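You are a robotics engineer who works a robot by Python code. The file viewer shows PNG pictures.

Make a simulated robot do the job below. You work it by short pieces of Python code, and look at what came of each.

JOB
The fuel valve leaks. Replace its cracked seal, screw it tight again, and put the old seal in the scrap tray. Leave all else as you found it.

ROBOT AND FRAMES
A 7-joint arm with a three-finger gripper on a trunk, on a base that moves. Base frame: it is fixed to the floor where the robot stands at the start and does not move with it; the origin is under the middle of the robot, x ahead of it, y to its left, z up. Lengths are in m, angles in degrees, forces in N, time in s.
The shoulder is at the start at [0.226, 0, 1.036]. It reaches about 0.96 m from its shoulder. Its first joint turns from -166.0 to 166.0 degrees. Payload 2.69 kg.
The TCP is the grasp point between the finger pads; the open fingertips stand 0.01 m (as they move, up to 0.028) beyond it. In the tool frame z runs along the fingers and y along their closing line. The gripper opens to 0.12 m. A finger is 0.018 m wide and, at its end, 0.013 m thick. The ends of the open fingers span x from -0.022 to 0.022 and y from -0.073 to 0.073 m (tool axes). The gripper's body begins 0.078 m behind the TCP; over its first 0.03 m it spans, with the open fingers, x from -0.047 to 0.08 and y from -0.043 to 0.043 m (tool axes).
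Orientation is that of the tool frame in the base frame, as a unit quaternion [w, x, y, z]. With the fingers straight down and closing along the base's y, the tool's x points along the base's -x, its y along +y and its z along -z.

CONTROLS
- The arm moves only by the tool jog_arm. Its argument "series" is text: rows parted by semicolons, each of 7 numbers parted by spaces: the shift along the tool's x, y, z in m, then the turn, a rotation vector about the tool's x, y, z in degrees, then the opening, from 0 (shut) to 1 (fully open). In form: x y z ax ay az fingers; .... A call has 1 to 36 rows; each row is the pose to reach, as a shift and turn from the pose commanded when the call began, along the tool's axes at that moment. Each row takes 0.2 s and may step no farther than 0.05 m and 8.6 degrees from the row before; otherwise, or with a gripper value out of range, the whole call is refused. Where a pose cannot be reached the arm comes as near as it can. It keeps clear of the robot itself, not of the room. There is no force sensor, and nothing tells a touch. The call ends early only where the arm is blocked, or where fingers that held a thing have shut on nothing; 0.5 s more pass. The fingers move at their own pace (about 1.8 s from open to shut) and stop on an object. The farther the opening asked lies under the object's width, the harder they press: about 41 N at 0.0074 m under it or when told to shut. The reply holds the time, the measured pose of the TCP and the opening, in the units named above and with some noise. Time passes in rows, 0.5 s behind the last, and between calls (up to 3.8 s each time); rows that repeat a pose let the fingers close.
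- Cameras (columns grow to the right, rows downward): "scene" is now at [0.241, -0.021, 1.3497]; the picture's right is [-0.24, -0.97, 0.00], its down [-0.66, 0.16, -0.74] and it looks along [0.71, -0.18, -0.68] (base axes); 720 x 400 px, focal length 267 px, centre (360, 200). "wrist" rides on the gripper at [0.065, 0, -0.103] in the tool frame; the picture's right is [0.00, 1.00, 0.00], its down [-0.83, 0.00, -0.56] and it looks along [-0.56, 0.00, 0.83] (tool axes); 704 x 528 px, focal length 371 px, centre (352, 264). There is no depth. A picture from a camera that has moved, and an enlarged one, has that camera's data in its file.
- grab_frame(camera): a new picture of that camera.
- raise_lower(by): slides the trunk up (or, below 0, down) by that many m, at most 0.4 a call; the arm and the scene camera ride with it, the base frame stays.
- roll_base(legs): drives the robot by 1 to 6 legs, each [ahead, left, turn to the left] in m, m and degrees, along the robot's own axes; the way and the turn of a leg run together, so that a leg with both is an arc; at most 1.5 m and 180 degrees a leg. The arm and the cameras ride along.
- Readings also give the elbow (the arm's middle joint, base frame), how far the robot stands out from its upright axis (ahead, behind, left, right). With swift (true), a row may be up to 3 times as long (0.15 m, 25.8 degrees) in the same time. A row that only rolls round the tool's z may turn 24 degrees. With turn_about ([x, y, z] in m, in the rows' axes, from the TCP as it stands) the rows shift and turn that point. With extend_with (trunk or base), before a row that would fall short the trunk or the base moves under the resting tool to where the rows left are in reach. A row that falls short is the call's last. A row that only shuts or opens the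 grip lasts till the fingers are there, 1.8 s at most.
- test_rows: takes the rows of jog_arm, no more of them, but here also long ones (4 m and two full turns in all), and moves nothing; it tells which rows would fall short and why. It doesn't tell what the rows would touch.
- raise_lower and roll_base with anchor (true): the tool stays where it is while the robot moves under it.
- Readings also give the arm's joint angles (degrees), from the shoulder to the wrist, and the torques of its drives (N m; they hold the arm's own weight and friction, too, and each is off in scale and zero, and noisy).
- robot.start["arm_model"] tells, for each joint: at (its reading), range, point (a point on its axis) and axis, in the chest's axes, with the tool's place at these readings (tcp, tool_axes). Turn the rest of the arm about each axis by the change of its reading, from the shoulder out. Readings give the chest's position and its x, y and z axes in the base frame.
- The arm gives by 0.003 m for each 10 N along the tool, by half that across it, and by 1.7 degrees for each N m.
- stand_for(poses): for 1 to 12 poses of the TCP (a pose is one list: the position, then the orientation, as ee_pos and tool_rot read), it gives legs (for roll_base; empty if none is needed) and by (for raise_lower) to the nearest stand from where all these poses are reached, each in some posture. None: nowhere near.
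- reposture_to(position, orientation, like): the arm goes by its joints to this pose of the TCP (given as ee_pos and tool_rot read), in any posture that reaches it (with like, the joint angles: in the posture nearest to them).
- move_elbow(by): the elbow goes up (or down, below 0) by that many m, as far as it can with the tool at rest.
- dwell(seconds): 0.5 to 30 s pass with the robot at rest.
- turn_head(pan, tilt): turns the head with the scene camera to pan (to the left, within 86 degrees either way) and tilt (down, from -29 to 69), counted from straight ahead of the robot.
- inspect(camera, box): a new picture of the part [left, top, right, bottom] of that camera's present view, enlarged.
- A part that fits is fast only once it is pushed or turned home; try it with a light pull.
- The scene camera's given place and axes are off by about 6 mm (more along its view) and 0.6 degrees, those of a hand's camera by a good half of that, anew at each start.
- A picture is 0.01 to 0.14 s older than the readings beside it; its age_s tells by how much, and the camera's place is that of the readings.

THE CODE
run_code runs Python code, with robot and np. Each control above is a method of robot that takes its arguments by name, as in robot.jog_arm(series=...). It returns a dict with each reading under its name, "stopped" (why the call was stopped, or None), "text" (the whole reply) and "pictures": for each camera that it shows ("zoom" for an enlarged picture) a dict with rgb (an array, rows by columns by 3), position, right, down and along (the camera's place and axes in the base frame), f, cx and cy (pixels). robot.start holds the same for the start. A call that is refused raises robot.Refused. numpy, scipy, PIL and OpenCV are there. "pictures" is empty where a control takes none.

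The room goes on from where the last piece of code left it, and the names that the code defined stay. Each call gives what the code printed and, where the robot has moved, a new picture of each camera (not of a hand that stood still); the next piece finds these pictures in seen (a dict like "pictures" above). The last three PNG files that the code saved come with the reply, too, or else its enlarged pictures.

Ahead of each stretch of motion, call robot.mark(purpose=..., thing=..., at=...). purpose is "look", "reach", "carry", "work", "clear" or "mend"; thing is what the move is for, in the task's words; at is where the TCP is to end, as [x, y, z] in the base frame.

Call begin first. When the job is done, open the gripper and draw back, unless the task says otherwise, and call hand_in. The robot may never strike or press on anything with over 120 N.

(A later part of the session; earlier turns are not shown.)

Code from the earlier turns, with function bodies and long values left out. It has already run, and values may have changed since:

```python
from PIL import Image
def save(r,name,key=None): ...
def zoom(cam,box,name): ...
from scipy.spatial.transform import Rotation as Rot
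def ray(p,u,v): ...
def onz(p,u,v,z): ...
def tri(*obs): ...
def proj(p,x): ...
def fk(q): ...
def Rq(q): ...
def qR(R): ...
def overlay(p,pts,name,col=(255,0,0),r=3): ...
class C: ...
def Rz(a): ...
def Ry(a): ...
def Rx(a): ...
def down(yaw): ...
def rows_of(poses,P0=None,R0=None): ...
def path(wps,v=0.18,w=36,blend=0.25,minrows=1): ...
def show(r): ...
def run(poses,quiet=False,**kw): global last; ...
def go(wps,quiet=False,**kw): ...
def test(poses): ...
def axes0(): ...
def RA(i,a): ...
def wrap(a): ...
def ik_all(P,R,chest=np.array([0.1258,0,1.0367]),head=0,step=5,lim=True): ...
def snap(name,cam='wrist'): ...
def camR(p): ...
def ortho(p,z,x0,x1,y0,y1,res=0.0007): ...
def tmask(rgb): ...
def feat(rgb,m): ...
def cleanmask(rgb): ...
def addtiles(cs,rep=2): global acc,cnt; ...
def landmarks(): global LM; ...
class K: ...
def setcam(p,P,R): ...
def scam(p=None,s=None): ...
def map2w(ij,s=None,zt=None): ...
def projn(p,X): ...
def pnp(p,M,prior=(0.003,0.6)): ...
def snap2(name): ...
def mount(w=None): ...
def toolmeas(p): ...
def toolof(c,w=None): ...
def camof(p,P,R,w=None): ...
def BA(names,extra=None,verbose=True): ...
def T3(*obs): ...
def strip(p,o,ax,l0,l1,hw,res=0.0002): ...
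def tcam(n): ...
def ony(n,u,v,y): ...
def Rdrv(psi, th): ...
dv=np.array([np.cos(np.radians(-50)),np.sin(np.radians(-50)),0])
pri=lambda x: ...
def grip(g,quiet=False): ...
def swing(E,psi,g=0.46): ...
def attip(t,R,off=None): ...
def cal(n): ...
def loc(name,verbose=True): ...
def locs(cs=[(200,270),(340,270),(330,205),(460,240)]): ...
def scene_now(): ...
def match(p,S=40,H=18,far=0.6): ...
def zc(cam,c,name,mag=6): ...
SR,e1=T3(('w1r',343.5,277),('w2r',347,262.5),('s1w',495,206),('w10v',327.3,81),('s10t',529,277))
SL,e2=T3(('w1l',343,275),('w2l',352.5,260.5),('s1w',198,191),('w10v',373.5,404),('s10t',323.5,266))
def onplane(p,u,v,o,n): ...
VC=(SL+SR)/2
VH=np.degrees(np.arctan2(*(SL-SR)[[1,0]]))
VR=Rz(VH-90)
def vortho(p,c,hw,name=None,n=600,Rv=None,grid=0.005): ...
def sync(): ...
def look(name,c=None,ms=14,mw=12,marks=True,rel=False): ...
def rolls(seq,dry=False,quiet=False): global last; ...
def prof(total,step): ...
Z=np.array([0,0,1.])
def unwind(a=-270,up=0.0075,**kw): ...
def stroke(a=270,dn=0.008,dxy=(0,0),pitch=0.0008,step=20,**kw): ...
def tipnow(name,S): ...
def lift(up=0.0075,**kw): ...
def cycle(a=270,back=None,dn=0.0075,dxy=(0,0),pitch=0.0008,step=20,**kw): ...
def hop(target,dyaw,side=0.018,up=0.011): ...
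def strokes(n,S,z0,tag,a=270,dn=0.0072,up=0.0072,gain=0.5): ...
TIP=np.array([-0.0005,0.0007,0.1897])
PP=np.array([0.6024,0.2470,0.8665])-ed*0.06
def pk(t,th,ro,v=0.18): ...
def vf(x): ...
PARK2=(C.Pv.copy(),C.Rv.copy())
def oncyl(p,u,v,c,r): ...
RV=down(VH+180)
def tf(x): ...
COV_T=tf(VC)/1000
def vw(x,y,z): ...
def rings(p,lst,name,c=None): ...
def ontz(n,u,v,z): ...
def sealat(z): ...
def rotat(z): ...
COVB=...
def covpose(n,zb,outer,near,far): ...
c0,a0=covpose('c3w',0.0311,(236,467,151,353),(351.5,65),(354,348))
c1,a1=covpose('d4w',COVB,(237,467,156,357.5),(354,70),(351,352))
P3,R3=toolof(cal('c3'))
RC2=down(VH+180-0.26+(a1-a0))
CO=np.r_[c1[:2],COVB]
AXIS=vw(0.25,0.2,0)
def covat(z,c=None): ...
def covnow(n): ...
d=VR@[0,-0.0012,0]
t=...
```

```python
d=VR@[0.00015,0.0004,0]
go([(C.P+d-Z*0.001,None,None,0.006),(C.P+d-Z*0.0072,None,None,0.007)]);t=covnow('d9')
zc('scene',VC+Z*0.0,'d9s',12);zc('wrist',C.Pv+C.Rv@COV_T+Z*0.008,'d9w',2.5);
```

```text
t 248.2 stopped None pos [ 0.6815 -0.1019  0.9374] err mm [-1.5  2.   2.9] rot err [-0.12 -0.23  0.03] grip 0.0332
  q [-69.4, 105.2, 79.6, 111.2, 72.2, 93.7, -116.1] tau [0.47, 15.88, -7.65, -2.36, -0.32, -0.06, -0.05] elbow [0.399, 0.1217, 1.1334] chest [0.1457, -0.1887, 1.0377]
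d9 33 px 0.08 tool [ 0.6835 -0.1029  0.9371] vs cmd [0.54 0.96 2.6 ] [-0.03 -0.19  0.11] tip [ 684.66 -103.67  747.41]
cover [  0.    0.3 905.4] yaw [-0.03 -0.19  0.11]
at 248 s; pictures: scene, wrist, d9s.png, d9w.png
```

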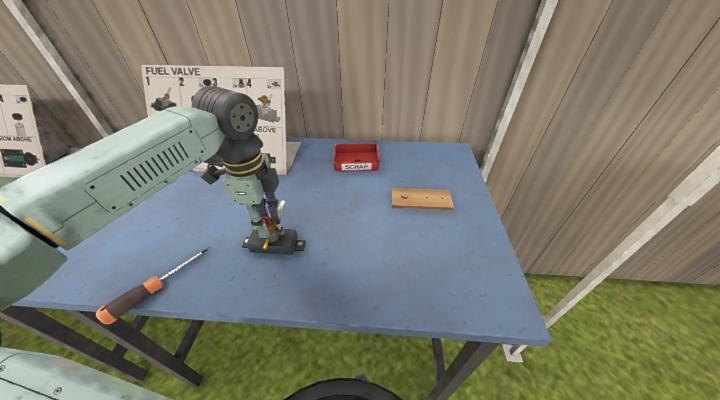

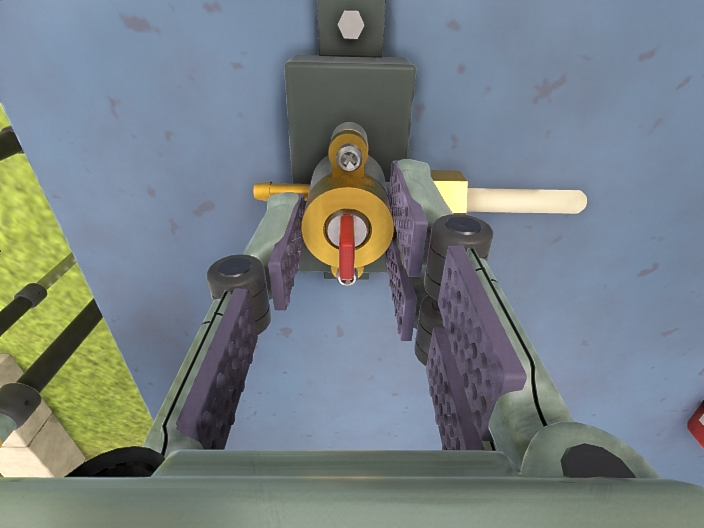

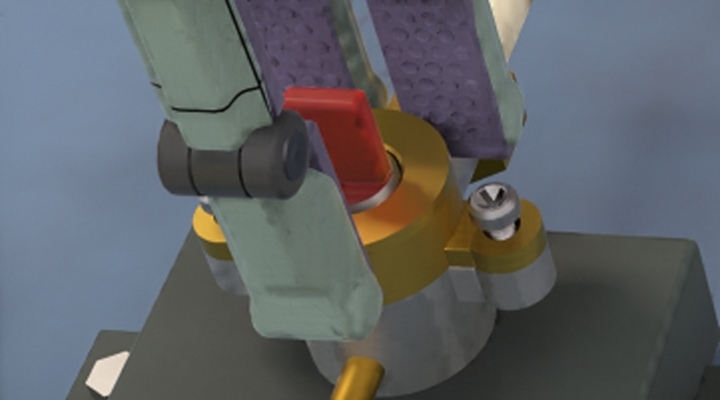

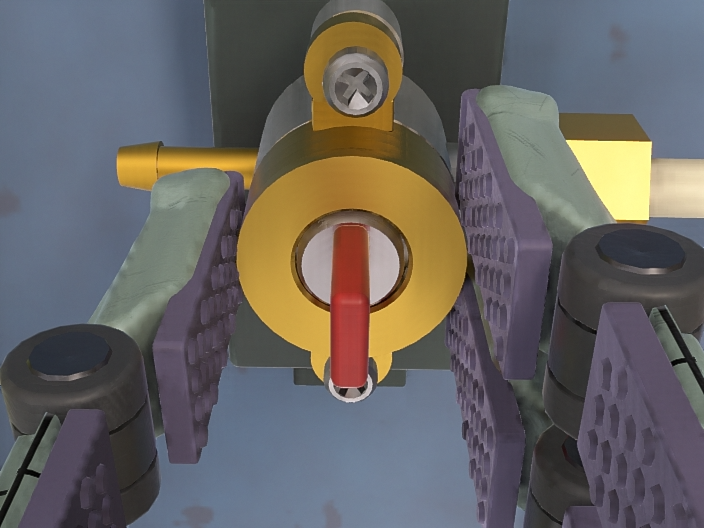

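```python
robot.mark(purpose='clear',thing='valve cover',at=list(C.P+Z*0.045))
run([(C.P+Z*0.001,C.R,0.26),(C.P+Z*0.002,C.R,0.31),(C.P+Z*0.002,C.R,0.38)],quiet=True);loc('d10');zc('wrist',VC+Z*0.004,'d10w',2.5)
sync()
RP2=Rdrv(-50.2,3.6);PP2=PARK2[0]+Z*0.0008
wp=[(C.P+Z*0.05,RV,None,0.09),([0.665,-0.05,1.01],Rdrv(-50,82)@Rz(-95),0.42),([0.61,0.13,0.985],Rdrv(-50,40)@Rz(-20),0.45),(PP2+Z*0.055-dv*0.004,Rdrv(-50,5),0.46),(PP2+Z*0.008-dv*0.002,RP2,0.46,0.07)]
r=test(wp)
if 'every row' in r['text']:
    robot.mark(purpose='reach',thing='screwdriver',at=list(PP2))
    go(wp);loc('g1');locs();zc('scene',PP+dv*0.07,'g1s',4);zc('scene',VC,'g1v',15);zc('wrist',VC+[0,0,-0.012],'g1w',6)
```

```text
d10 36 px 0.07 tool [ 0.6834 -0.1029  0.9368] vs cmd [0.42 0.97 0.31] [0.02 0.1  0.12] tip [ 683.57 -103.49  747.12]
every row is in reach
t 255.5 stopped None pos [0.5822 0.1927 0.874 ] err mm [-0.1  1.3 -0.7] rot err [-0.19  0.16 -0.2 ] grip 0.0546
  q [-97.9, 45.2, 44.2, 76.1, 57.7, 103.2, 71.2] tau [-0.16, 21.13, -5.19, 6.89, -1.68, -0.51, -0.04] elbow [0.2332, 0.0869, 0.8018] chest [0.146, -0.1887, 1.0375]
g1 50 px 0.13 tool [0.5826 0.1912 0.8746] vs cmd [ 0.3  -0.21 -0.15] [-0.37  0.18 -0.32] tip [702.44  44.59 862.71]
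scene 128 px 0.033 [-0.04 -0.31 -0.05] [-0.     0.007  0.   ] [ 0.259  -0.2049  1.3489]
at 256 s; pictures: scene, wrist, g1s.png, g1v.png, g1w.png
```

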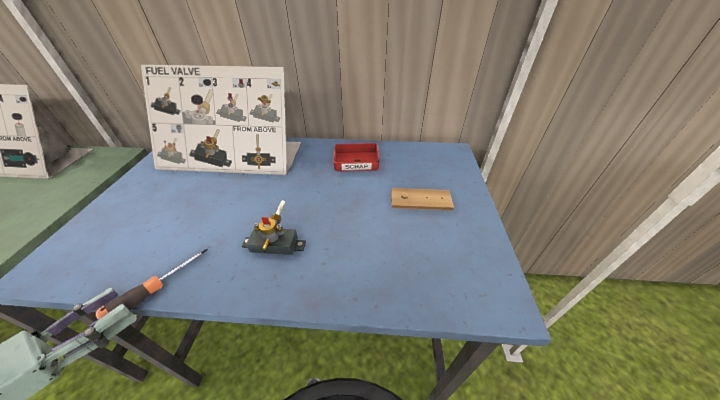

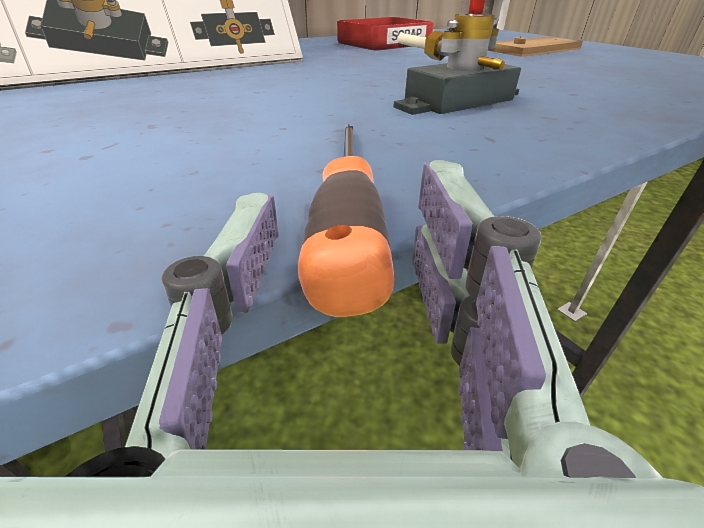

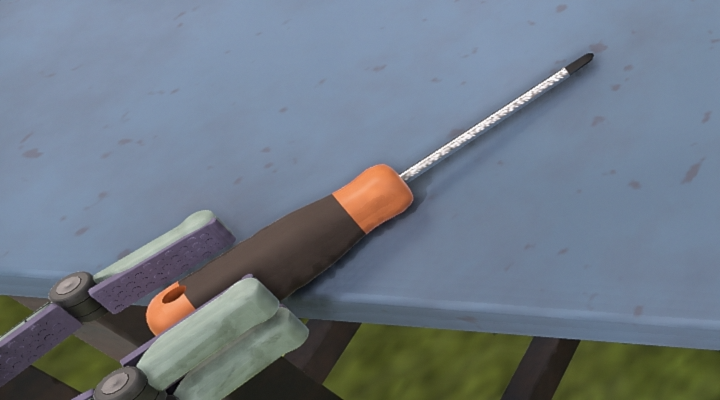

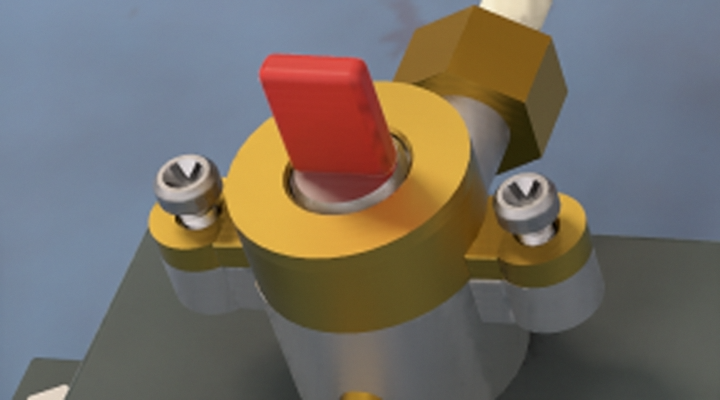

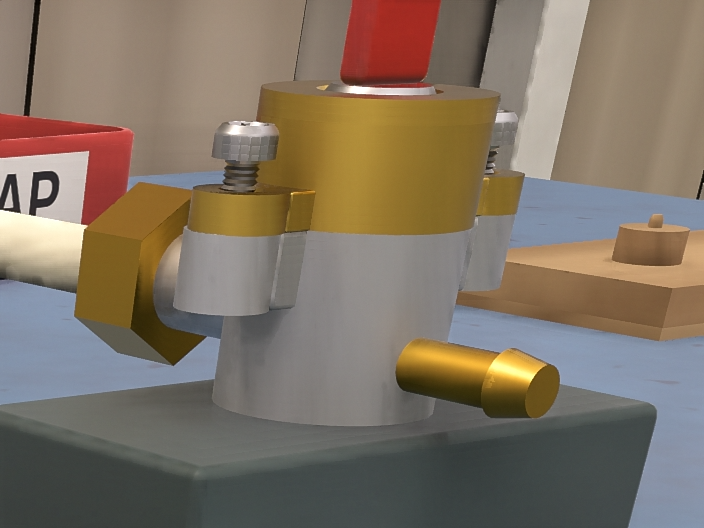

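```python
sync()
go([(PP2,RP2,0.40,0.025)]);loc('g2')
tg=onz(cal('g1s'),593,55,K.zt+0.0051);hg=onz(cal('g1s'),402,178.5,K.zt+0.0116);print(tf(tg),tf(hg))
if np.abs(tf(hg)[:2]).max()<2.0:
    grip(0);loc('g3')
zc('scene',PP+dv*0.07,'g3s',4);zc('wrist',C.Pv+C.Rv@TIP,'g3w',12);
```

```text
t 256.7 stopped None pos [0.5836 0.1915 0.8666] err mm [-0.   1.6 -0.1] rot err [ 0.52 -0.09  0.39] grip 0.0481
  q [-98.1, 44.6, 44.4, 76.2, 58.8, 102.8, 72.4] tau [-0.68, 20.73, -5.2, 7.09, -1.75, -0.51, -0.09] elbow [0.2328, 0.0834, 0.7973] chest [0.146, -0.1887, 1.0375]
g2 57 px 0.12 tool [0.5848 0.1908 0.8672] vs cmd [1.17 0.89 0.5 ] [0.45 0.   0.22] tip [706.    45.47 853.63]
[  1.3    2.79 190.04] [ 0.75  1.5  87.92]
t 258.1 stopped None pos [0.5832 0.1917 0.8666] err mm [-0.4  1.8 -0.1] rot err [ 0.59 -0.12  0.32] grip 0.033
  q [-98.1, 44.6, 44.4, 76.2, 58.7, 102.9, 72.4] tau [0.04, 20.08, -5.01, 6.97, -1.69, -0.57, -0.08] elbow [0.2328, 0.0834, 0.7973] chest [0.146, -0.1887, 1.0375]
g3 53 px 0.15 tool [0.5844 0.191  0.8672] vs cmd [0.79 1.07 0.53] [ 0.43 -0.02  0.23] tip [705.63  45.65 853.77]
at 258 s; pictures: scene, wrist, g3s.png, g3w.png
```

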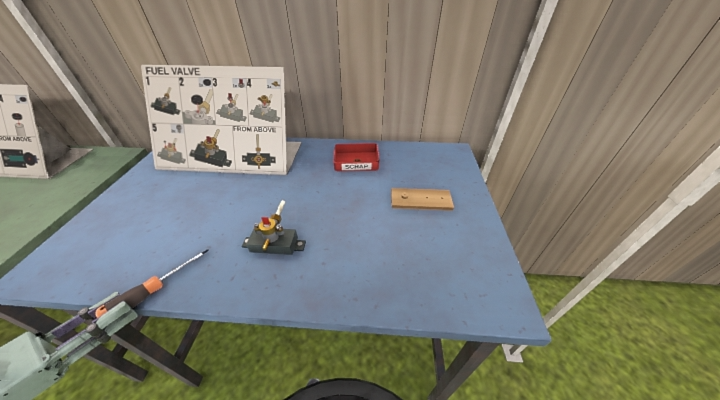

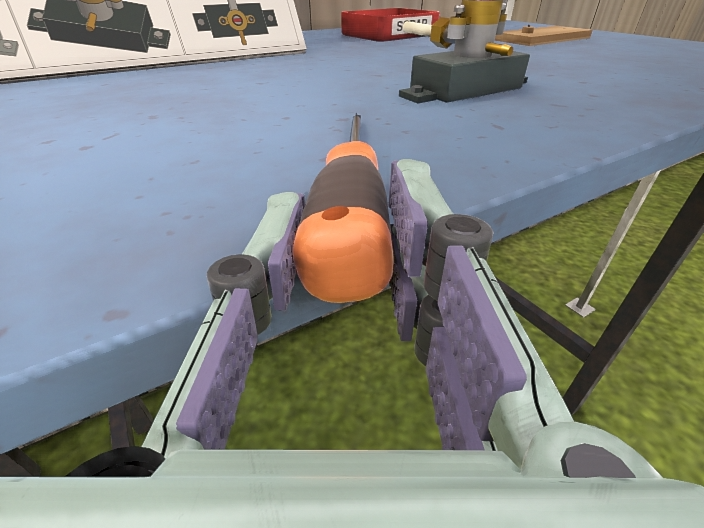

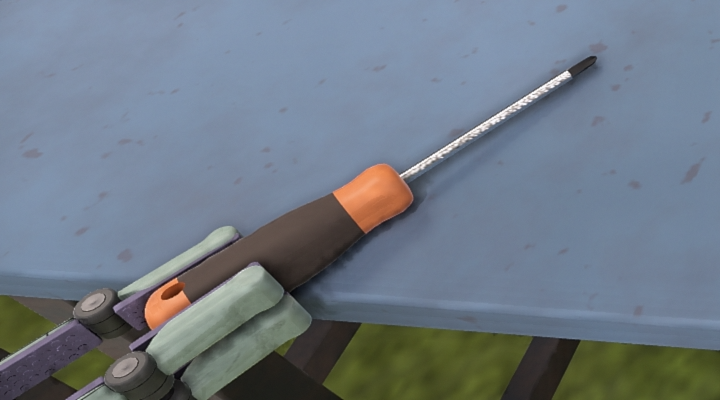

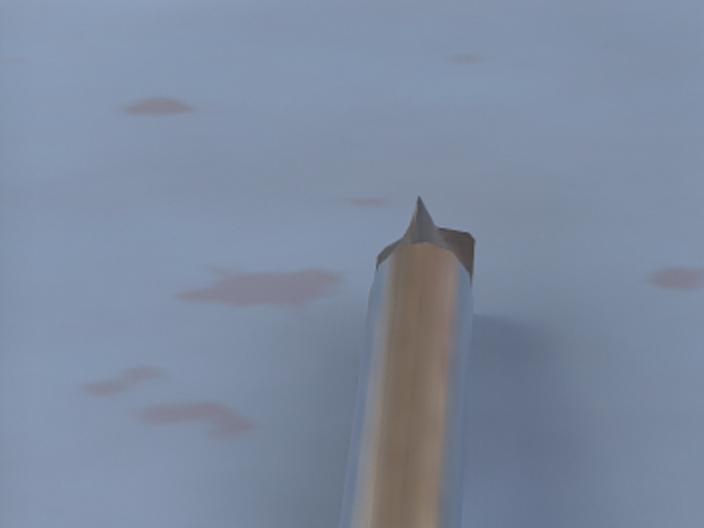

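```python
Image.fromarray(np.hstack([vortho(cal(n),S+Z*0.004,0.006,grid=0.002,n=300) for n,S in [('d10w',SL),('d10w',SR),('g1v',SL),('g1v',SR)]])).save('a.png')
TIP=np.array([0.0014,0.0055,0.1905]);sync()
wp=[(C.P+Z*0.02,Rdrv(-50,5),None,0.07),pk([0.70,0.04,0.905],25,-10),pk([0.695,0.0,0.935],60,-60),pk([0.692,-0.055,0.945],86,-135),pk([SL[0],SL[1]+0.002,0.935],90,-156,0.06)]
r=test(wp)
if 'every row' in r['text']:
    robot.mark(purpose='carry',thing='screwdriver',at=list(attip(SL+Z*0.004,down(286))))
    go(wp);C.yaw=286;tp=look('e1',ms=12,rel=True);print((tp-SL)*1000)
```

```text
every row is in reach
t 264.5 stopped None pos [ 0.6855 -0.0805  1.1249] err mm [-1.  -0.4 -0.6] rot err [ 0.18 -0.14  0.1 ] grip 0.033
  q [-68.9, 121.4, 69.1, 91.0, 56.8, 107.1, -139.2] tau [-0.72, 16.11, -8.63, -4.65, -0.08, -0.19, -0.02] elbow [0.385, 0.0793, 1.2388] chest [0.1461, -0.1888, 1.0382]
e1 74 px 0.06 tool [ 0.6862 -0.0808  1.1253] vs cmd [-0.31 -0.71 -0.2 ] [ 0.23 -0.15  0.23] tip [691.63 -77.18 934.83]
scene 135 px 0.035 [-0.12 -0.28 -0.02] [-0.002 -0.001  0.002] [ 0.259  -0.2051  1.3495]
[ 0.1776  2.0852 20.1626]
at 264 s; pictures: scene, wrist, a.png, e1w.png, e1s.png
```

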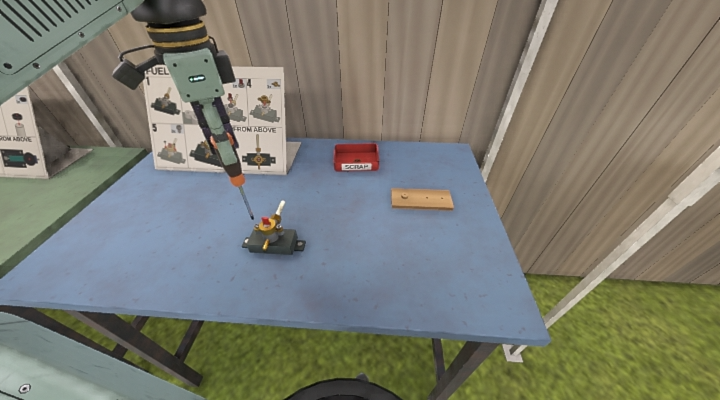

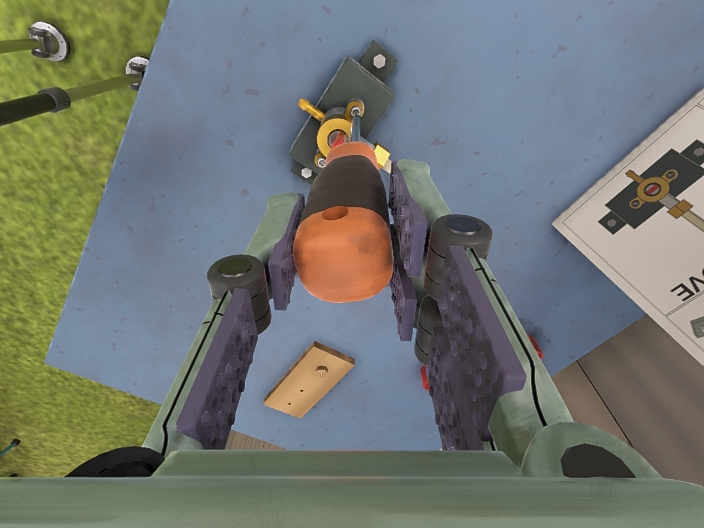

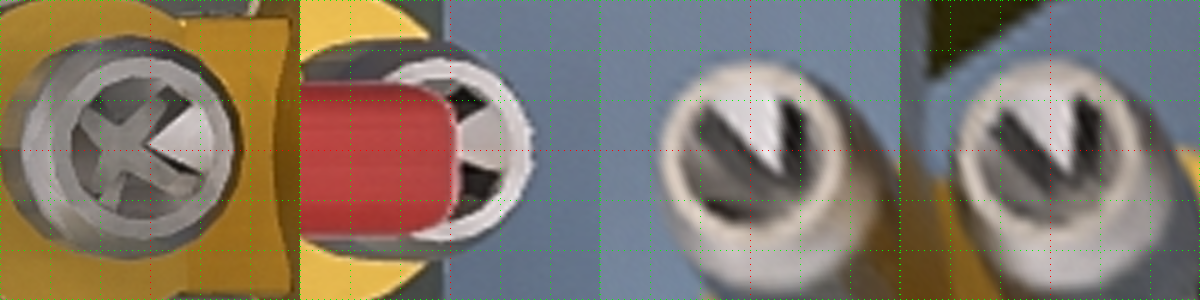

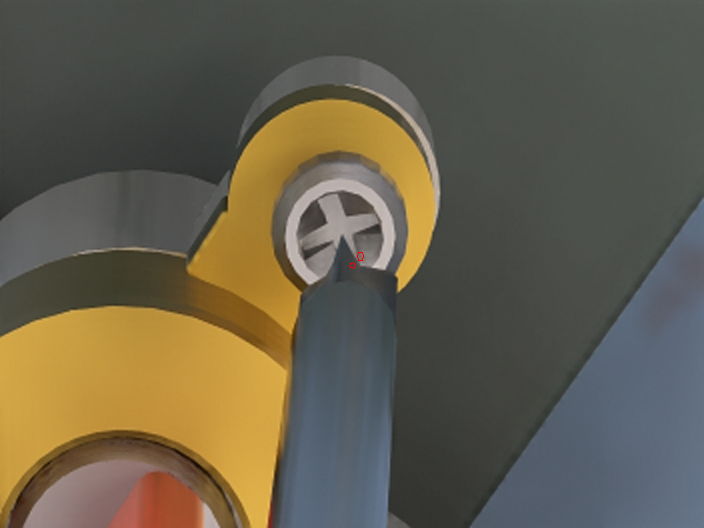

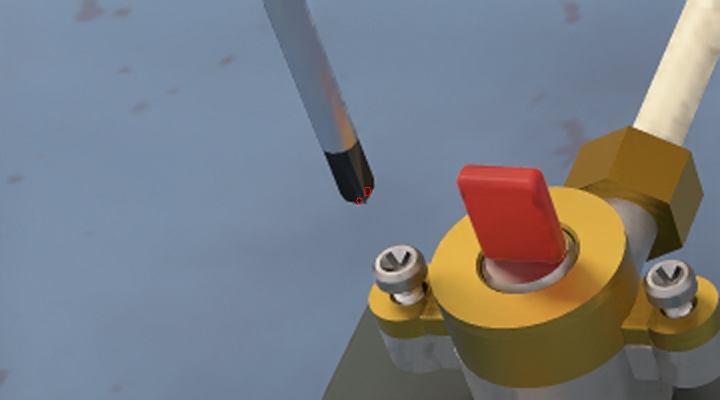

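```python
TIP=np.array([0.0010,0.00535,0.1905])
zc('wrist',SR+Z*0.004,'e1r',12)
Image.fromarray(np.hstack([vortho(cal(n),S+Z*0.004,0.005,grid=0.002,n=400) for n,S in [('e1w',SL),('a18w',SL),('e1r',SR)]])).save('a.png')
```

```text
at 264 s; pictures: e1r.png, a.png
```

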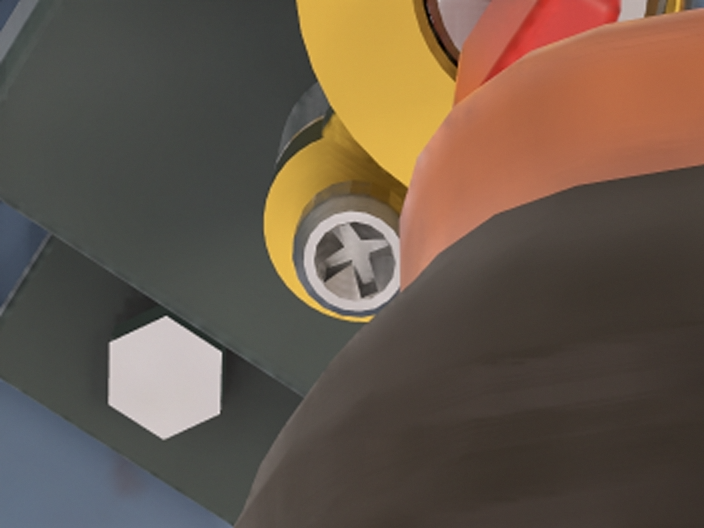

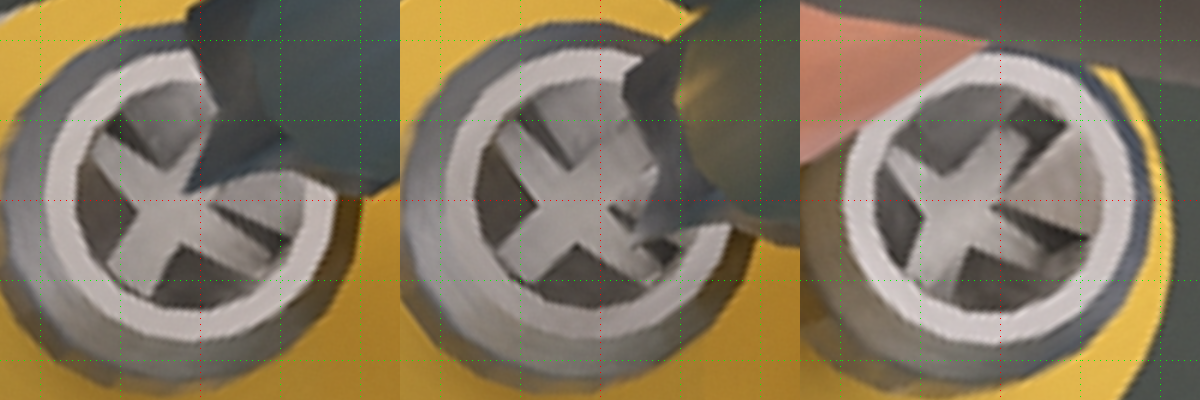

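```python
sync();R=down(293);C.yaw=293
robot.mark(purpose='reach',thing='left screw',at=list(attip(SL+Z*0.002,R)))
go([(attip(SL+Z*0.0065,R),R,None,0.03)])
tp=look('e2',ms=15);print((tp-SL)*1000)
```

```text
t 265.8 stopped None pos [ 0.6846 -0.0814  1.1119] err mm [-2.3  0.9  0.2] rot err [-0.32 -0.06 -0.32] grip 0.033
  q [-69.8, 121.5, 70.6, 92.7, 56.1, 104.8, -145.8] tau [0.11, 16.74, -8.56, -4.76, -0.23, -0.08, -0.07] elbow [0.3793, 0.0811, 1.2383] chest [0.146, -0.1887, 1.0382]
e2 82 px 0.07 tool [ 0.6861 -0.0822  1.1126] vs cmd [-0.79  0.05  0.94] [-0.23 -0.01 -0.17] tip [690.7  -79.99 922.1 ]
[-0.7508 -0.7207  7.4311]
at 266 s; pictures: scene, wrist, e2w.png, e2s.png
```

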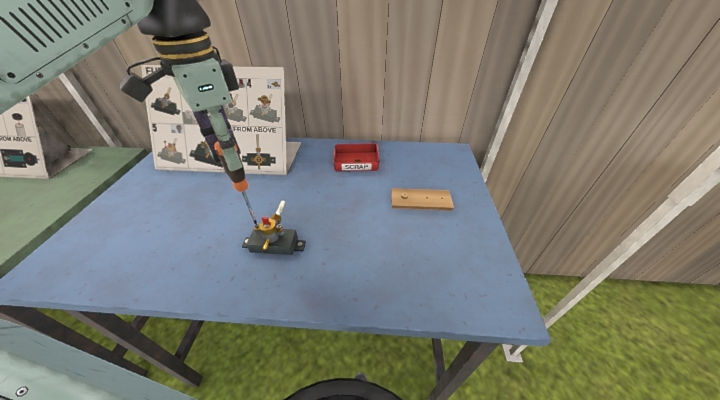

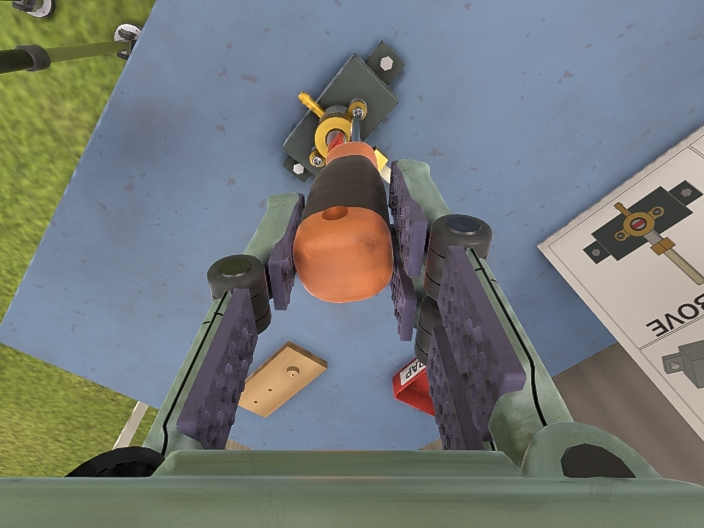

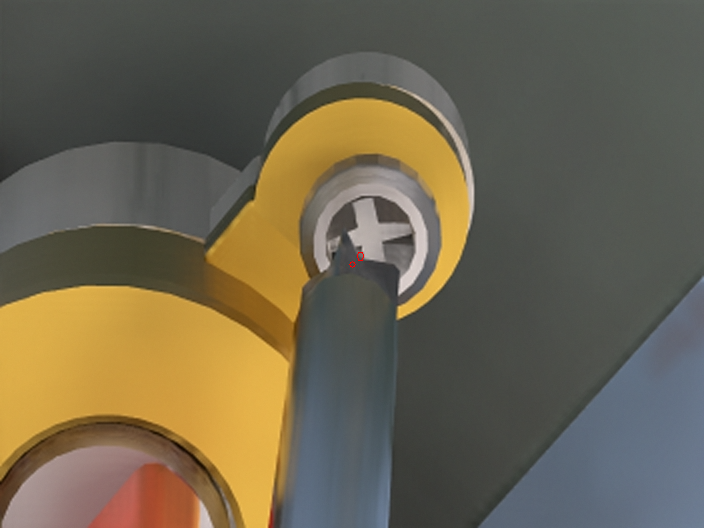

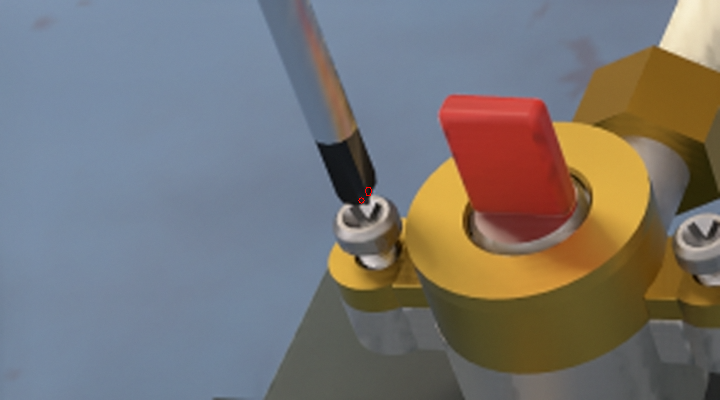

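```python
TIP=np.array([0.0007,0.00535,0.1905])
robot.mark(purpose='work',thing='left screw',at=list(attip(SL,C.R)))
d=np.array([0.0008,0.0010,0])
rolls([(d-Z*k,0) for k in (0.001,0.003,0.005,0.0065,0.0075)]);t=tipnow('e3',SL);zc('wrist',C.Pv+C.Rv@TIP,'e3w',12)
if t[2]<2.0:
    rolls([(-Z*0.0006*f,-270*f) for f in prof(270,15)]);tipnow('e4',SL)
tp=look('e4',ms=15);print((tp-SL)*1000,C.yaw)
```

```text
t 267.2 stopped None pos [ 0.6863 -0.0811  1.1057] err mm [-1.4  0.2  1.5] rot err [-0.32 -0.06 -0.32] grip 0.033
  q [-69.9, 121.1, 71.1, 93.2, 56.5, 104.2, -145.8] tau [-0.62, 15.68, -7.65, -3.87, -0.2, -0.2, -0.11] elbow [0.3816, 0.0834, 1.2298] chest [0.1459, -0.1887, 1.0383]
   tip-screw mm [ 0.55 -0.03  1.11] z over cmd 2.12 yaw err -0.20
t 271.4 stopped None pos [ 0.6926 -0.082   1.1059] err mm [-2.5  1.2  2.3] rot err [-0.52 -0.34 -0.27] grip 0.033
  q [-65.4, 113.2, 65.0, 92.2, 63.7, 111.4, 120.0] tau [0.0, 17.09, -7.03, -3.21, -0.13, 0.21, -0.06] elbow [0.4096, 0.0902, 1.1922] chest [0.1466, -0.1901, 1.0362]
   tip-screw mm [0.09 0.36 0.43] z over cmd 2.07 yaw err -0.14
e4 77 px 0.07 tool [ 0.6933 -0.0818  1.1056] vs cmd [-1.84  1.43  2.08] [-0.54 -0.29 -0.14] tip [691.51 -78.9  915.1 ]
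[0.0606 0.3709 0.4328] 23.0
at 271 s; pictures: scene, wrist, e3w.png, e4w.png, e4s.png
```

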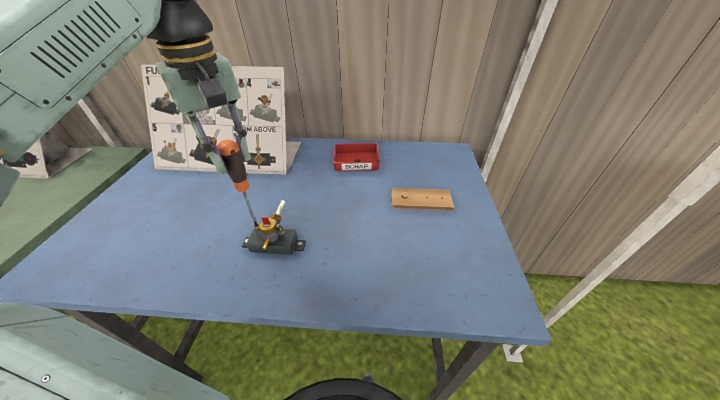

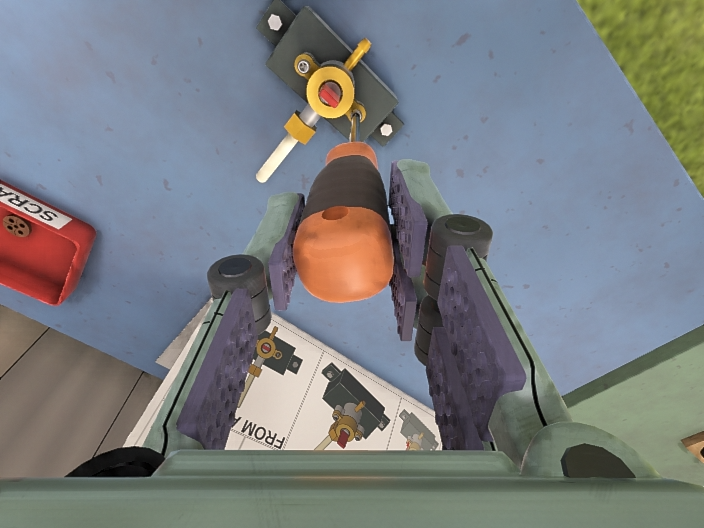

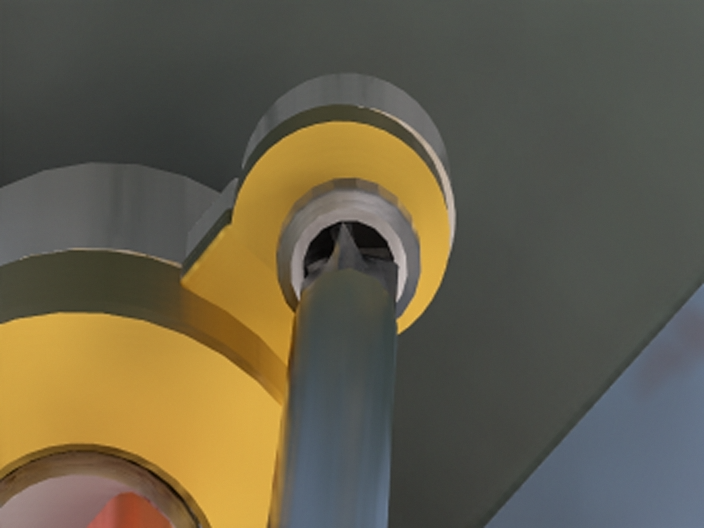

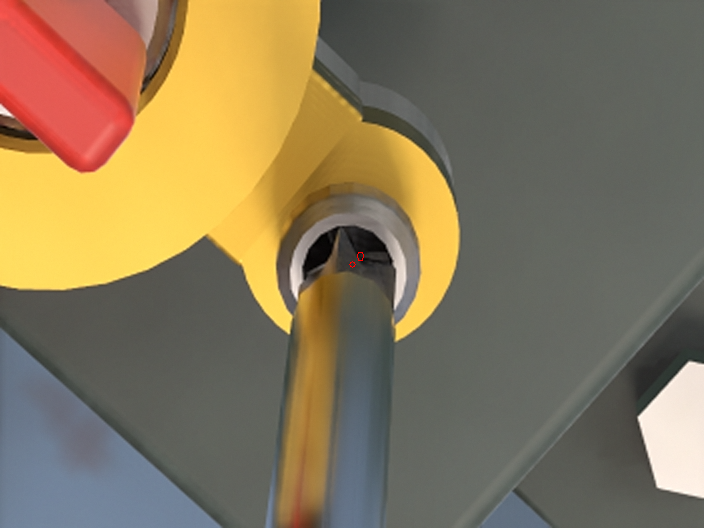

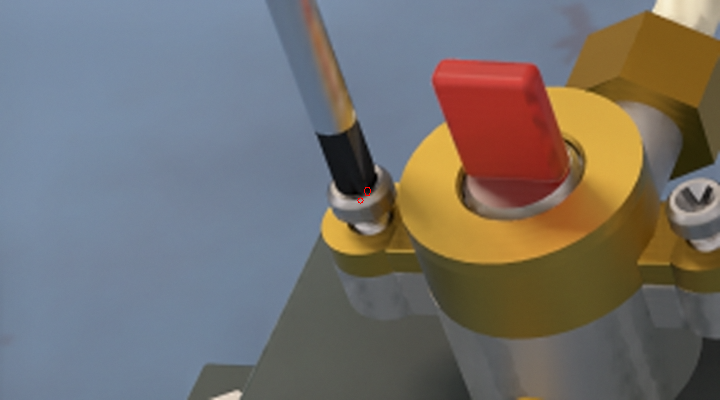

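```python
TIP=np.array([0.0008,0.0051,0.1905])
def cycle(a=270,back=None,dn=0.0075,dxy=(0,0),pitch=0.0008,step=20,**kw):
    back=-a if back is None else back;d=np.array([dxy[0],dxy[1],0.])
    s=[(d*f,back*f) for f in prof(back,21)]+[(d-Z*dn*k,back) for k in (0.25,0.55,0.85,1)]
    if a: s+=[(d+Z*(-dn+pitch*a/360*f),back+a*f) for f in prof(a,step)]
    return rolls(s,**kw)
lift(0.0072,quiet=True);tipnow('e5',SL)
zz=strokes(3,SL,0.43,'e6',a=-270)
tp=look('e7',ms=15);print((tp-SL)*1000,C.yaw)
```

```text
tip-screw mm [0.08 0.55 5.8 ] z over cmd 0.22 yaw err 0.04
[-65.0, 113.2, 65.2, 91.9, 63.9, 111.7, 120.2] -0.04
   tip-screw mm [ 0.2   0.36 -0.15] z over cmd 2.07 yaw err -0.31
   tip-screw mm [0.06 0.27 6.28] z over cmd 1.29 yaw err -0.11
[-65.1, 112.8, 64.7, 92.4, 64.2, 111.8, 119.8] -0.05
   tip-screw mm [-0.07  0.55 -0.76] z over cmd 2.06 yaw err -0.27
   tip-screw mm [-0.85  0.5   4.62] z over cmd 0.24 yaw err -0.17
[-64.6, 112.2, 64.5, 92.4, 64.8, 112.4, 119.6] -0.13
   tip-screw mm [-0.44  0.59 -1.33] z over cmd 2.08 yaw err -0.46
   tip-screw mm [ 0.92 -1.04  4.02] z over cmd 0.24 yaw err -0.21
e7 78 px 0.09 tool [ 0.6943 -0.0839  1.1092] vs cmd [-1.15 -0.01  0.25] [-0.26 -0.23 -0.21] tip [692.35 -80.32 918.69]
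[ 0.9003 -1.0552  4.0236] 23.0
at 296 s; pictures: scene, wrist, e7w.png, e7s.png
```

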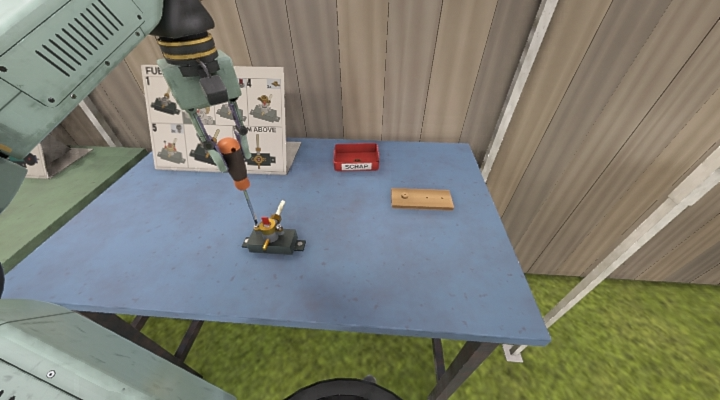

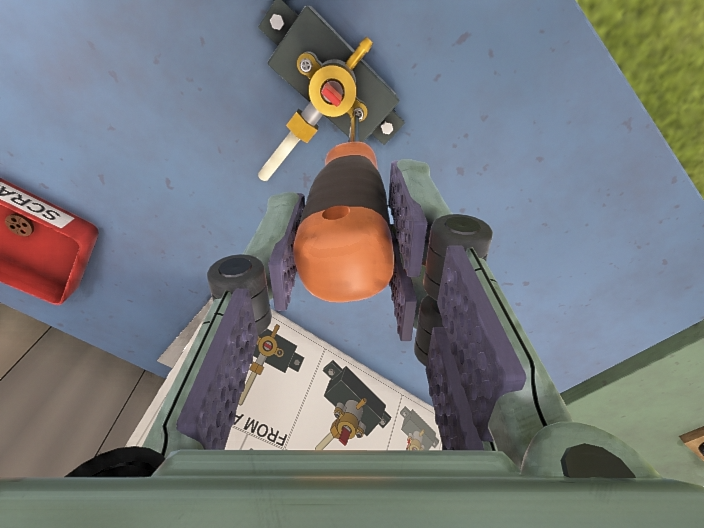

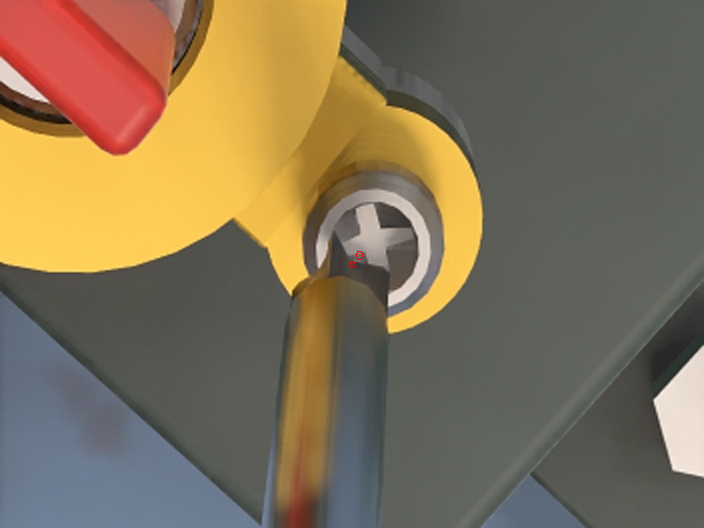

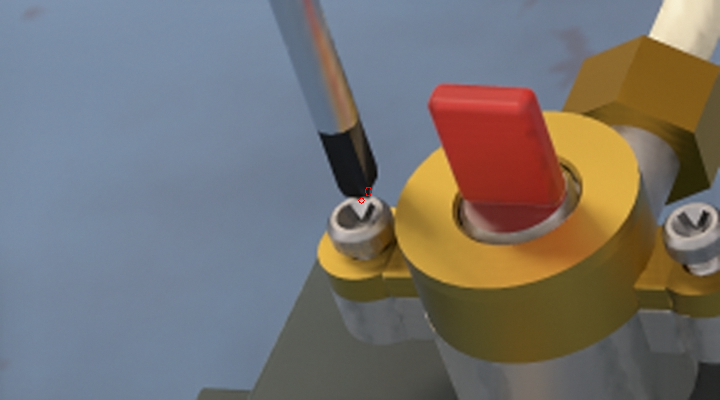

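```python
TIP=np.array([0.00055,0.0042,0.1905])
zz=strokes(2,SL,-1.33,'e8',a=-270)
tp=look('e9',ms=15);print((tp-SL)*1000,C.yaw)
```

```text
[-64.3, 111.6, 64.1, 92.1, 65.1, 113.0, 119.6] -0.1
   tip-screw mm [-0.25  0.03 -1.92] z over cmd 2.10 yaw err -0.46
   tip-screw mm [0.06 0.09 4.32] z over cmd 1.13 yaw err -0.18
[-64.4, 111.1, 63.4, 92.6, 65.6, 113.3, 119.1] -0.07
   tip-screw mm [-0.48  0.17 -2.56] z over cmd 2.06 yaw err -0.31
   tip-screw mm [-0.03  0.6   3.48] z over cmd 0.91 yaw err -0.23
e9 75 px 0.08 tool [ 0.6928 -0.0814  1.1087] vs cmd [-1.84  1.64  0.89] [-0.29 -0.22 -0.23] tip [691.42 -78.67 918.14]
[-0.0246  0.5959  3.4711] 23.0
at 312 s; pictures: scene, wrist, e9w.png, e9s.png
```

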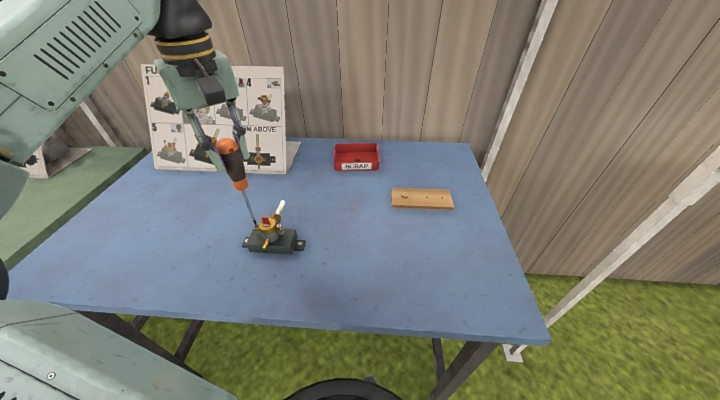

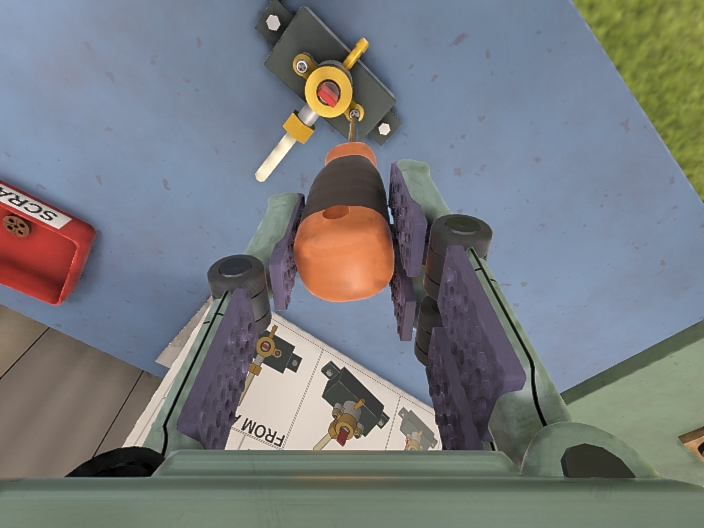

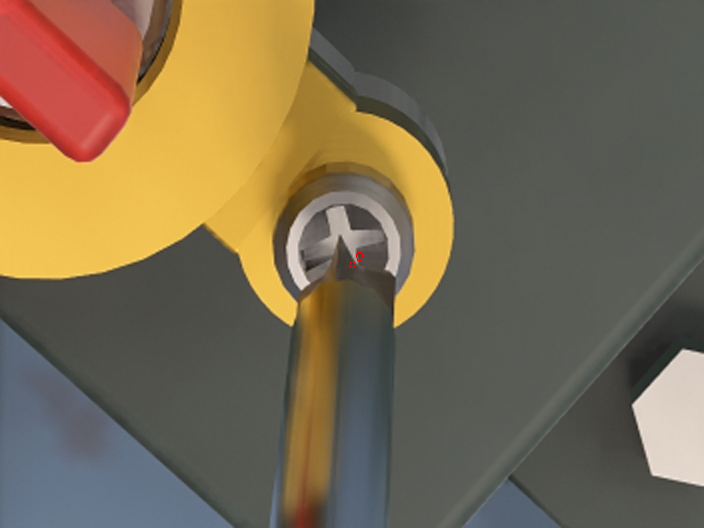

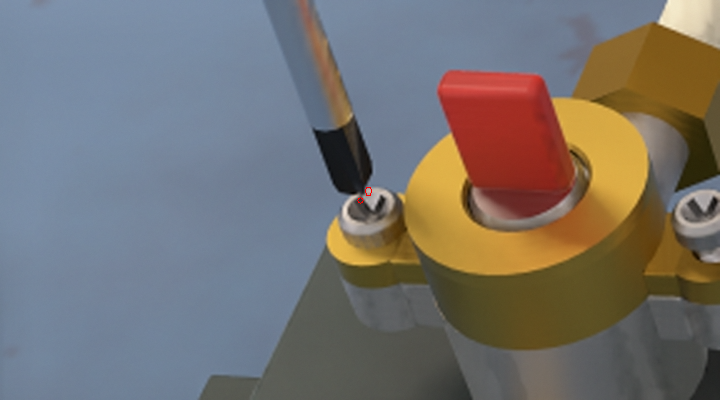

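```python
TIP=np.array([0.00015,0.0038,0.1905]);sync()
robot.mark(purpose='reach',thing='right screw',at=list(attip(SR+Z*0.002,down(294))))
rolls(hop(SR+Z*0.0068,271))
tp=look('f1',ms=15);print((tp-SR)*1000,C.yaw,Rot.from_matrix(C.Rv@down(294).T).as_rotvec(degrees=True))
```

```text
t 319.5 stopped None pos [ 0.6724 -0.1287  1.1106] err mm [ 0.9 -1.2 -1.2] rot err [0.07 0.09 0.15] grip 0.033
  q [-68.0, 123.0, 69.1, 97.2, 53.5, 103.0, -153.8] tau [-0.04, 15.03, -8.31, -5.12, -0.19, -0.13, -0.07] elbow [0.3864, 0.0704, 1.2428] chest [0.1468, -0.1901, 1.0367]
f1 85 px 0.07 tool [ 0.6729 -0.1284  1.1113] vs cmd [ 1.4  -0.91 -0.47] [0.1  0.11 0.33] tip [ 676.61 -127.36  920.82]
[ 1.0107 -0.5654  6.321 ] 294.0 [-0.1944 -0.1013  0.1029]
at 319 s; pictures: scene, wrist, f1w.png, f1s.png
```

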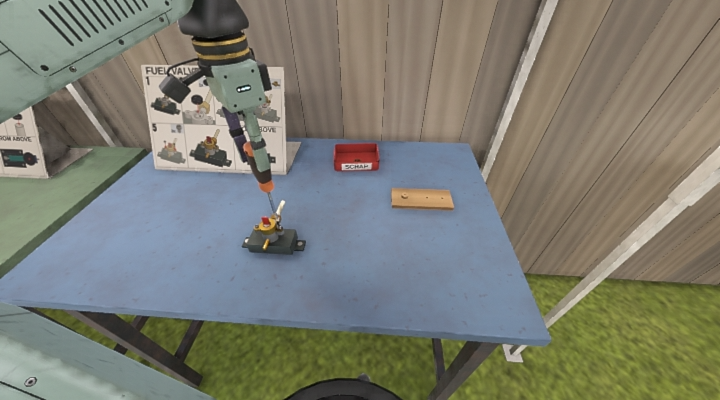

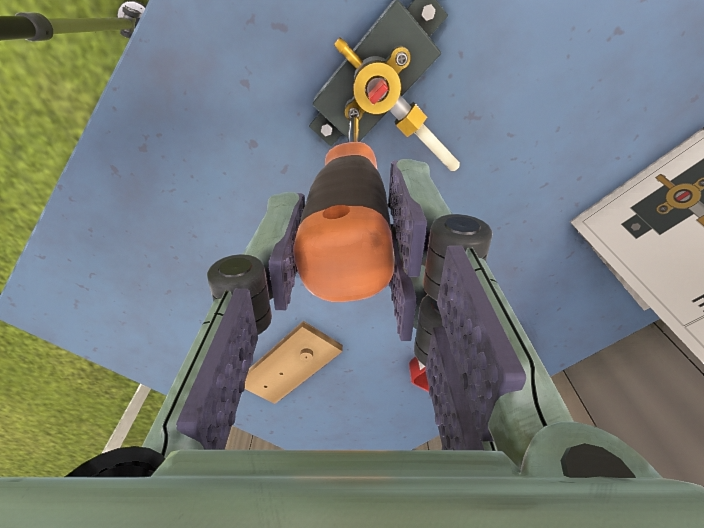

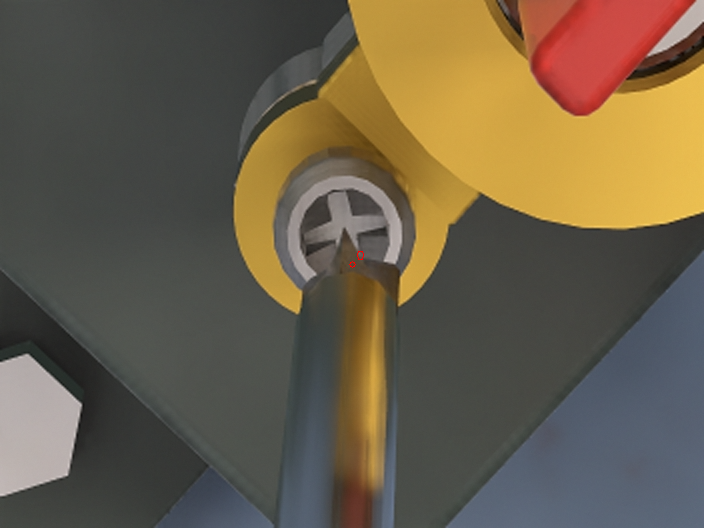

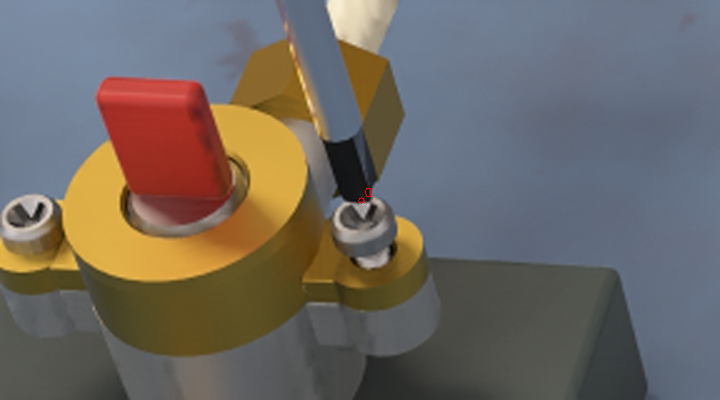

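```python
robot.mark(purpose='work',thing='right screw',at=list(attip(SR,C.R)))
d=np.array([-0.0006,0.0006,0])
rolls([(d-Z*k,0) for k in (0.001,0.003,0.005,0.0062,0.007)]);t=tipnow('f2',SR);zc('wrist',C.Pv+C.Rv@TIP,'f2w',12)
if t[2]<1.8:
    rolls([(-Z*0.0006*f,-270*f) for f in prof(270,17)]);t2=tipnow('f3',SR)
    if t2[2]<t[2]-0.4:
        lift(0.0072,quiet=True);tipnow('f4',SR)
        zz=strokes(2,SR,t2[2],'f5',a=-270)
tp=look('f6',ms=15);print((tp-SR)*1000,C.yaw)
```

```text
t 320.5 stopped None pos [ 0.6712 -0.1279  1.106 ] err mm [ 0.3 -1.   1.2] rot err [ 0.26 -0.04 -0.01] grip 0.033
  q [-68.3, 122.7, 69.3, 98.1, 53.8, 102.5, -153.9] tau [-0.4, 13.57, -7.24, -4.41, -0.24, -0.34, -0.1] elbow [0.3877, 0.0722, 1.2439] chest [0.1451, -0.1895, 1.0367]
   tip-screw mm [0.12 0.16 1.31] z over cmd 1.51 yaw err 0.17
t 324.4 stopped None pos [ 0.6767 -0.1294  1.1049] err mm [ 0.7 -0.8  0.7] rot err [ 0.09  0.05 -0.46] grip 0.033
  q [-62.7, 113.2, 62.9, 96.9, 61.5, 111.3, 111.2] tau [-0.27, 14.93, -6.75, -2.68, -0.2, -0.24, -0.12] elbow [0.4207, 0.0849, 1.1944] chest [0.1466, -0.1891, 1.0358]
   tip-screw mm [-0.63  0.19  0.64] z over cmd 1.44 yaw err -0.20
   tip-screw mm [ 0.   -0.72  5.29] z over cmd -1.11 yaw err -0.10
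[-62.2, 111.9, 62.1, 97.2, 62.4, 112.2, 110.1] -0.04
   tip-screw mm [-0.35  0.35  0.07] z over cmd 1.48 yaw err 0.18
   tip-screw mm [-0.25  0.54  5.16] z over cmd -0.64 yaw err 0.09
[-62.6, 112.1, 62.1, 97.3, 62.2, 111.8, 110.5] -0.15
   tip-screw mm [-0.33  0.5  -0.54] z over cmd 1.47 yaw err -0.08
   tip-screw mm [-0.92  0.98  5.89] z over cmd 0.70 yaw err 0.15
f6 74 px 0.10 tool [ 0.6763 -0.1274  1.1109] vs cmd [0.27 1.12 0.7 ] [-0.26  0.21  0.16] tip [ 674.68 -125.86  920.4 ]
[-0.9186  0.9326  5.8983] 24.0
at 341 s; pictures: scene, wrist, f2w.png, f6w.png, f6s.png
```

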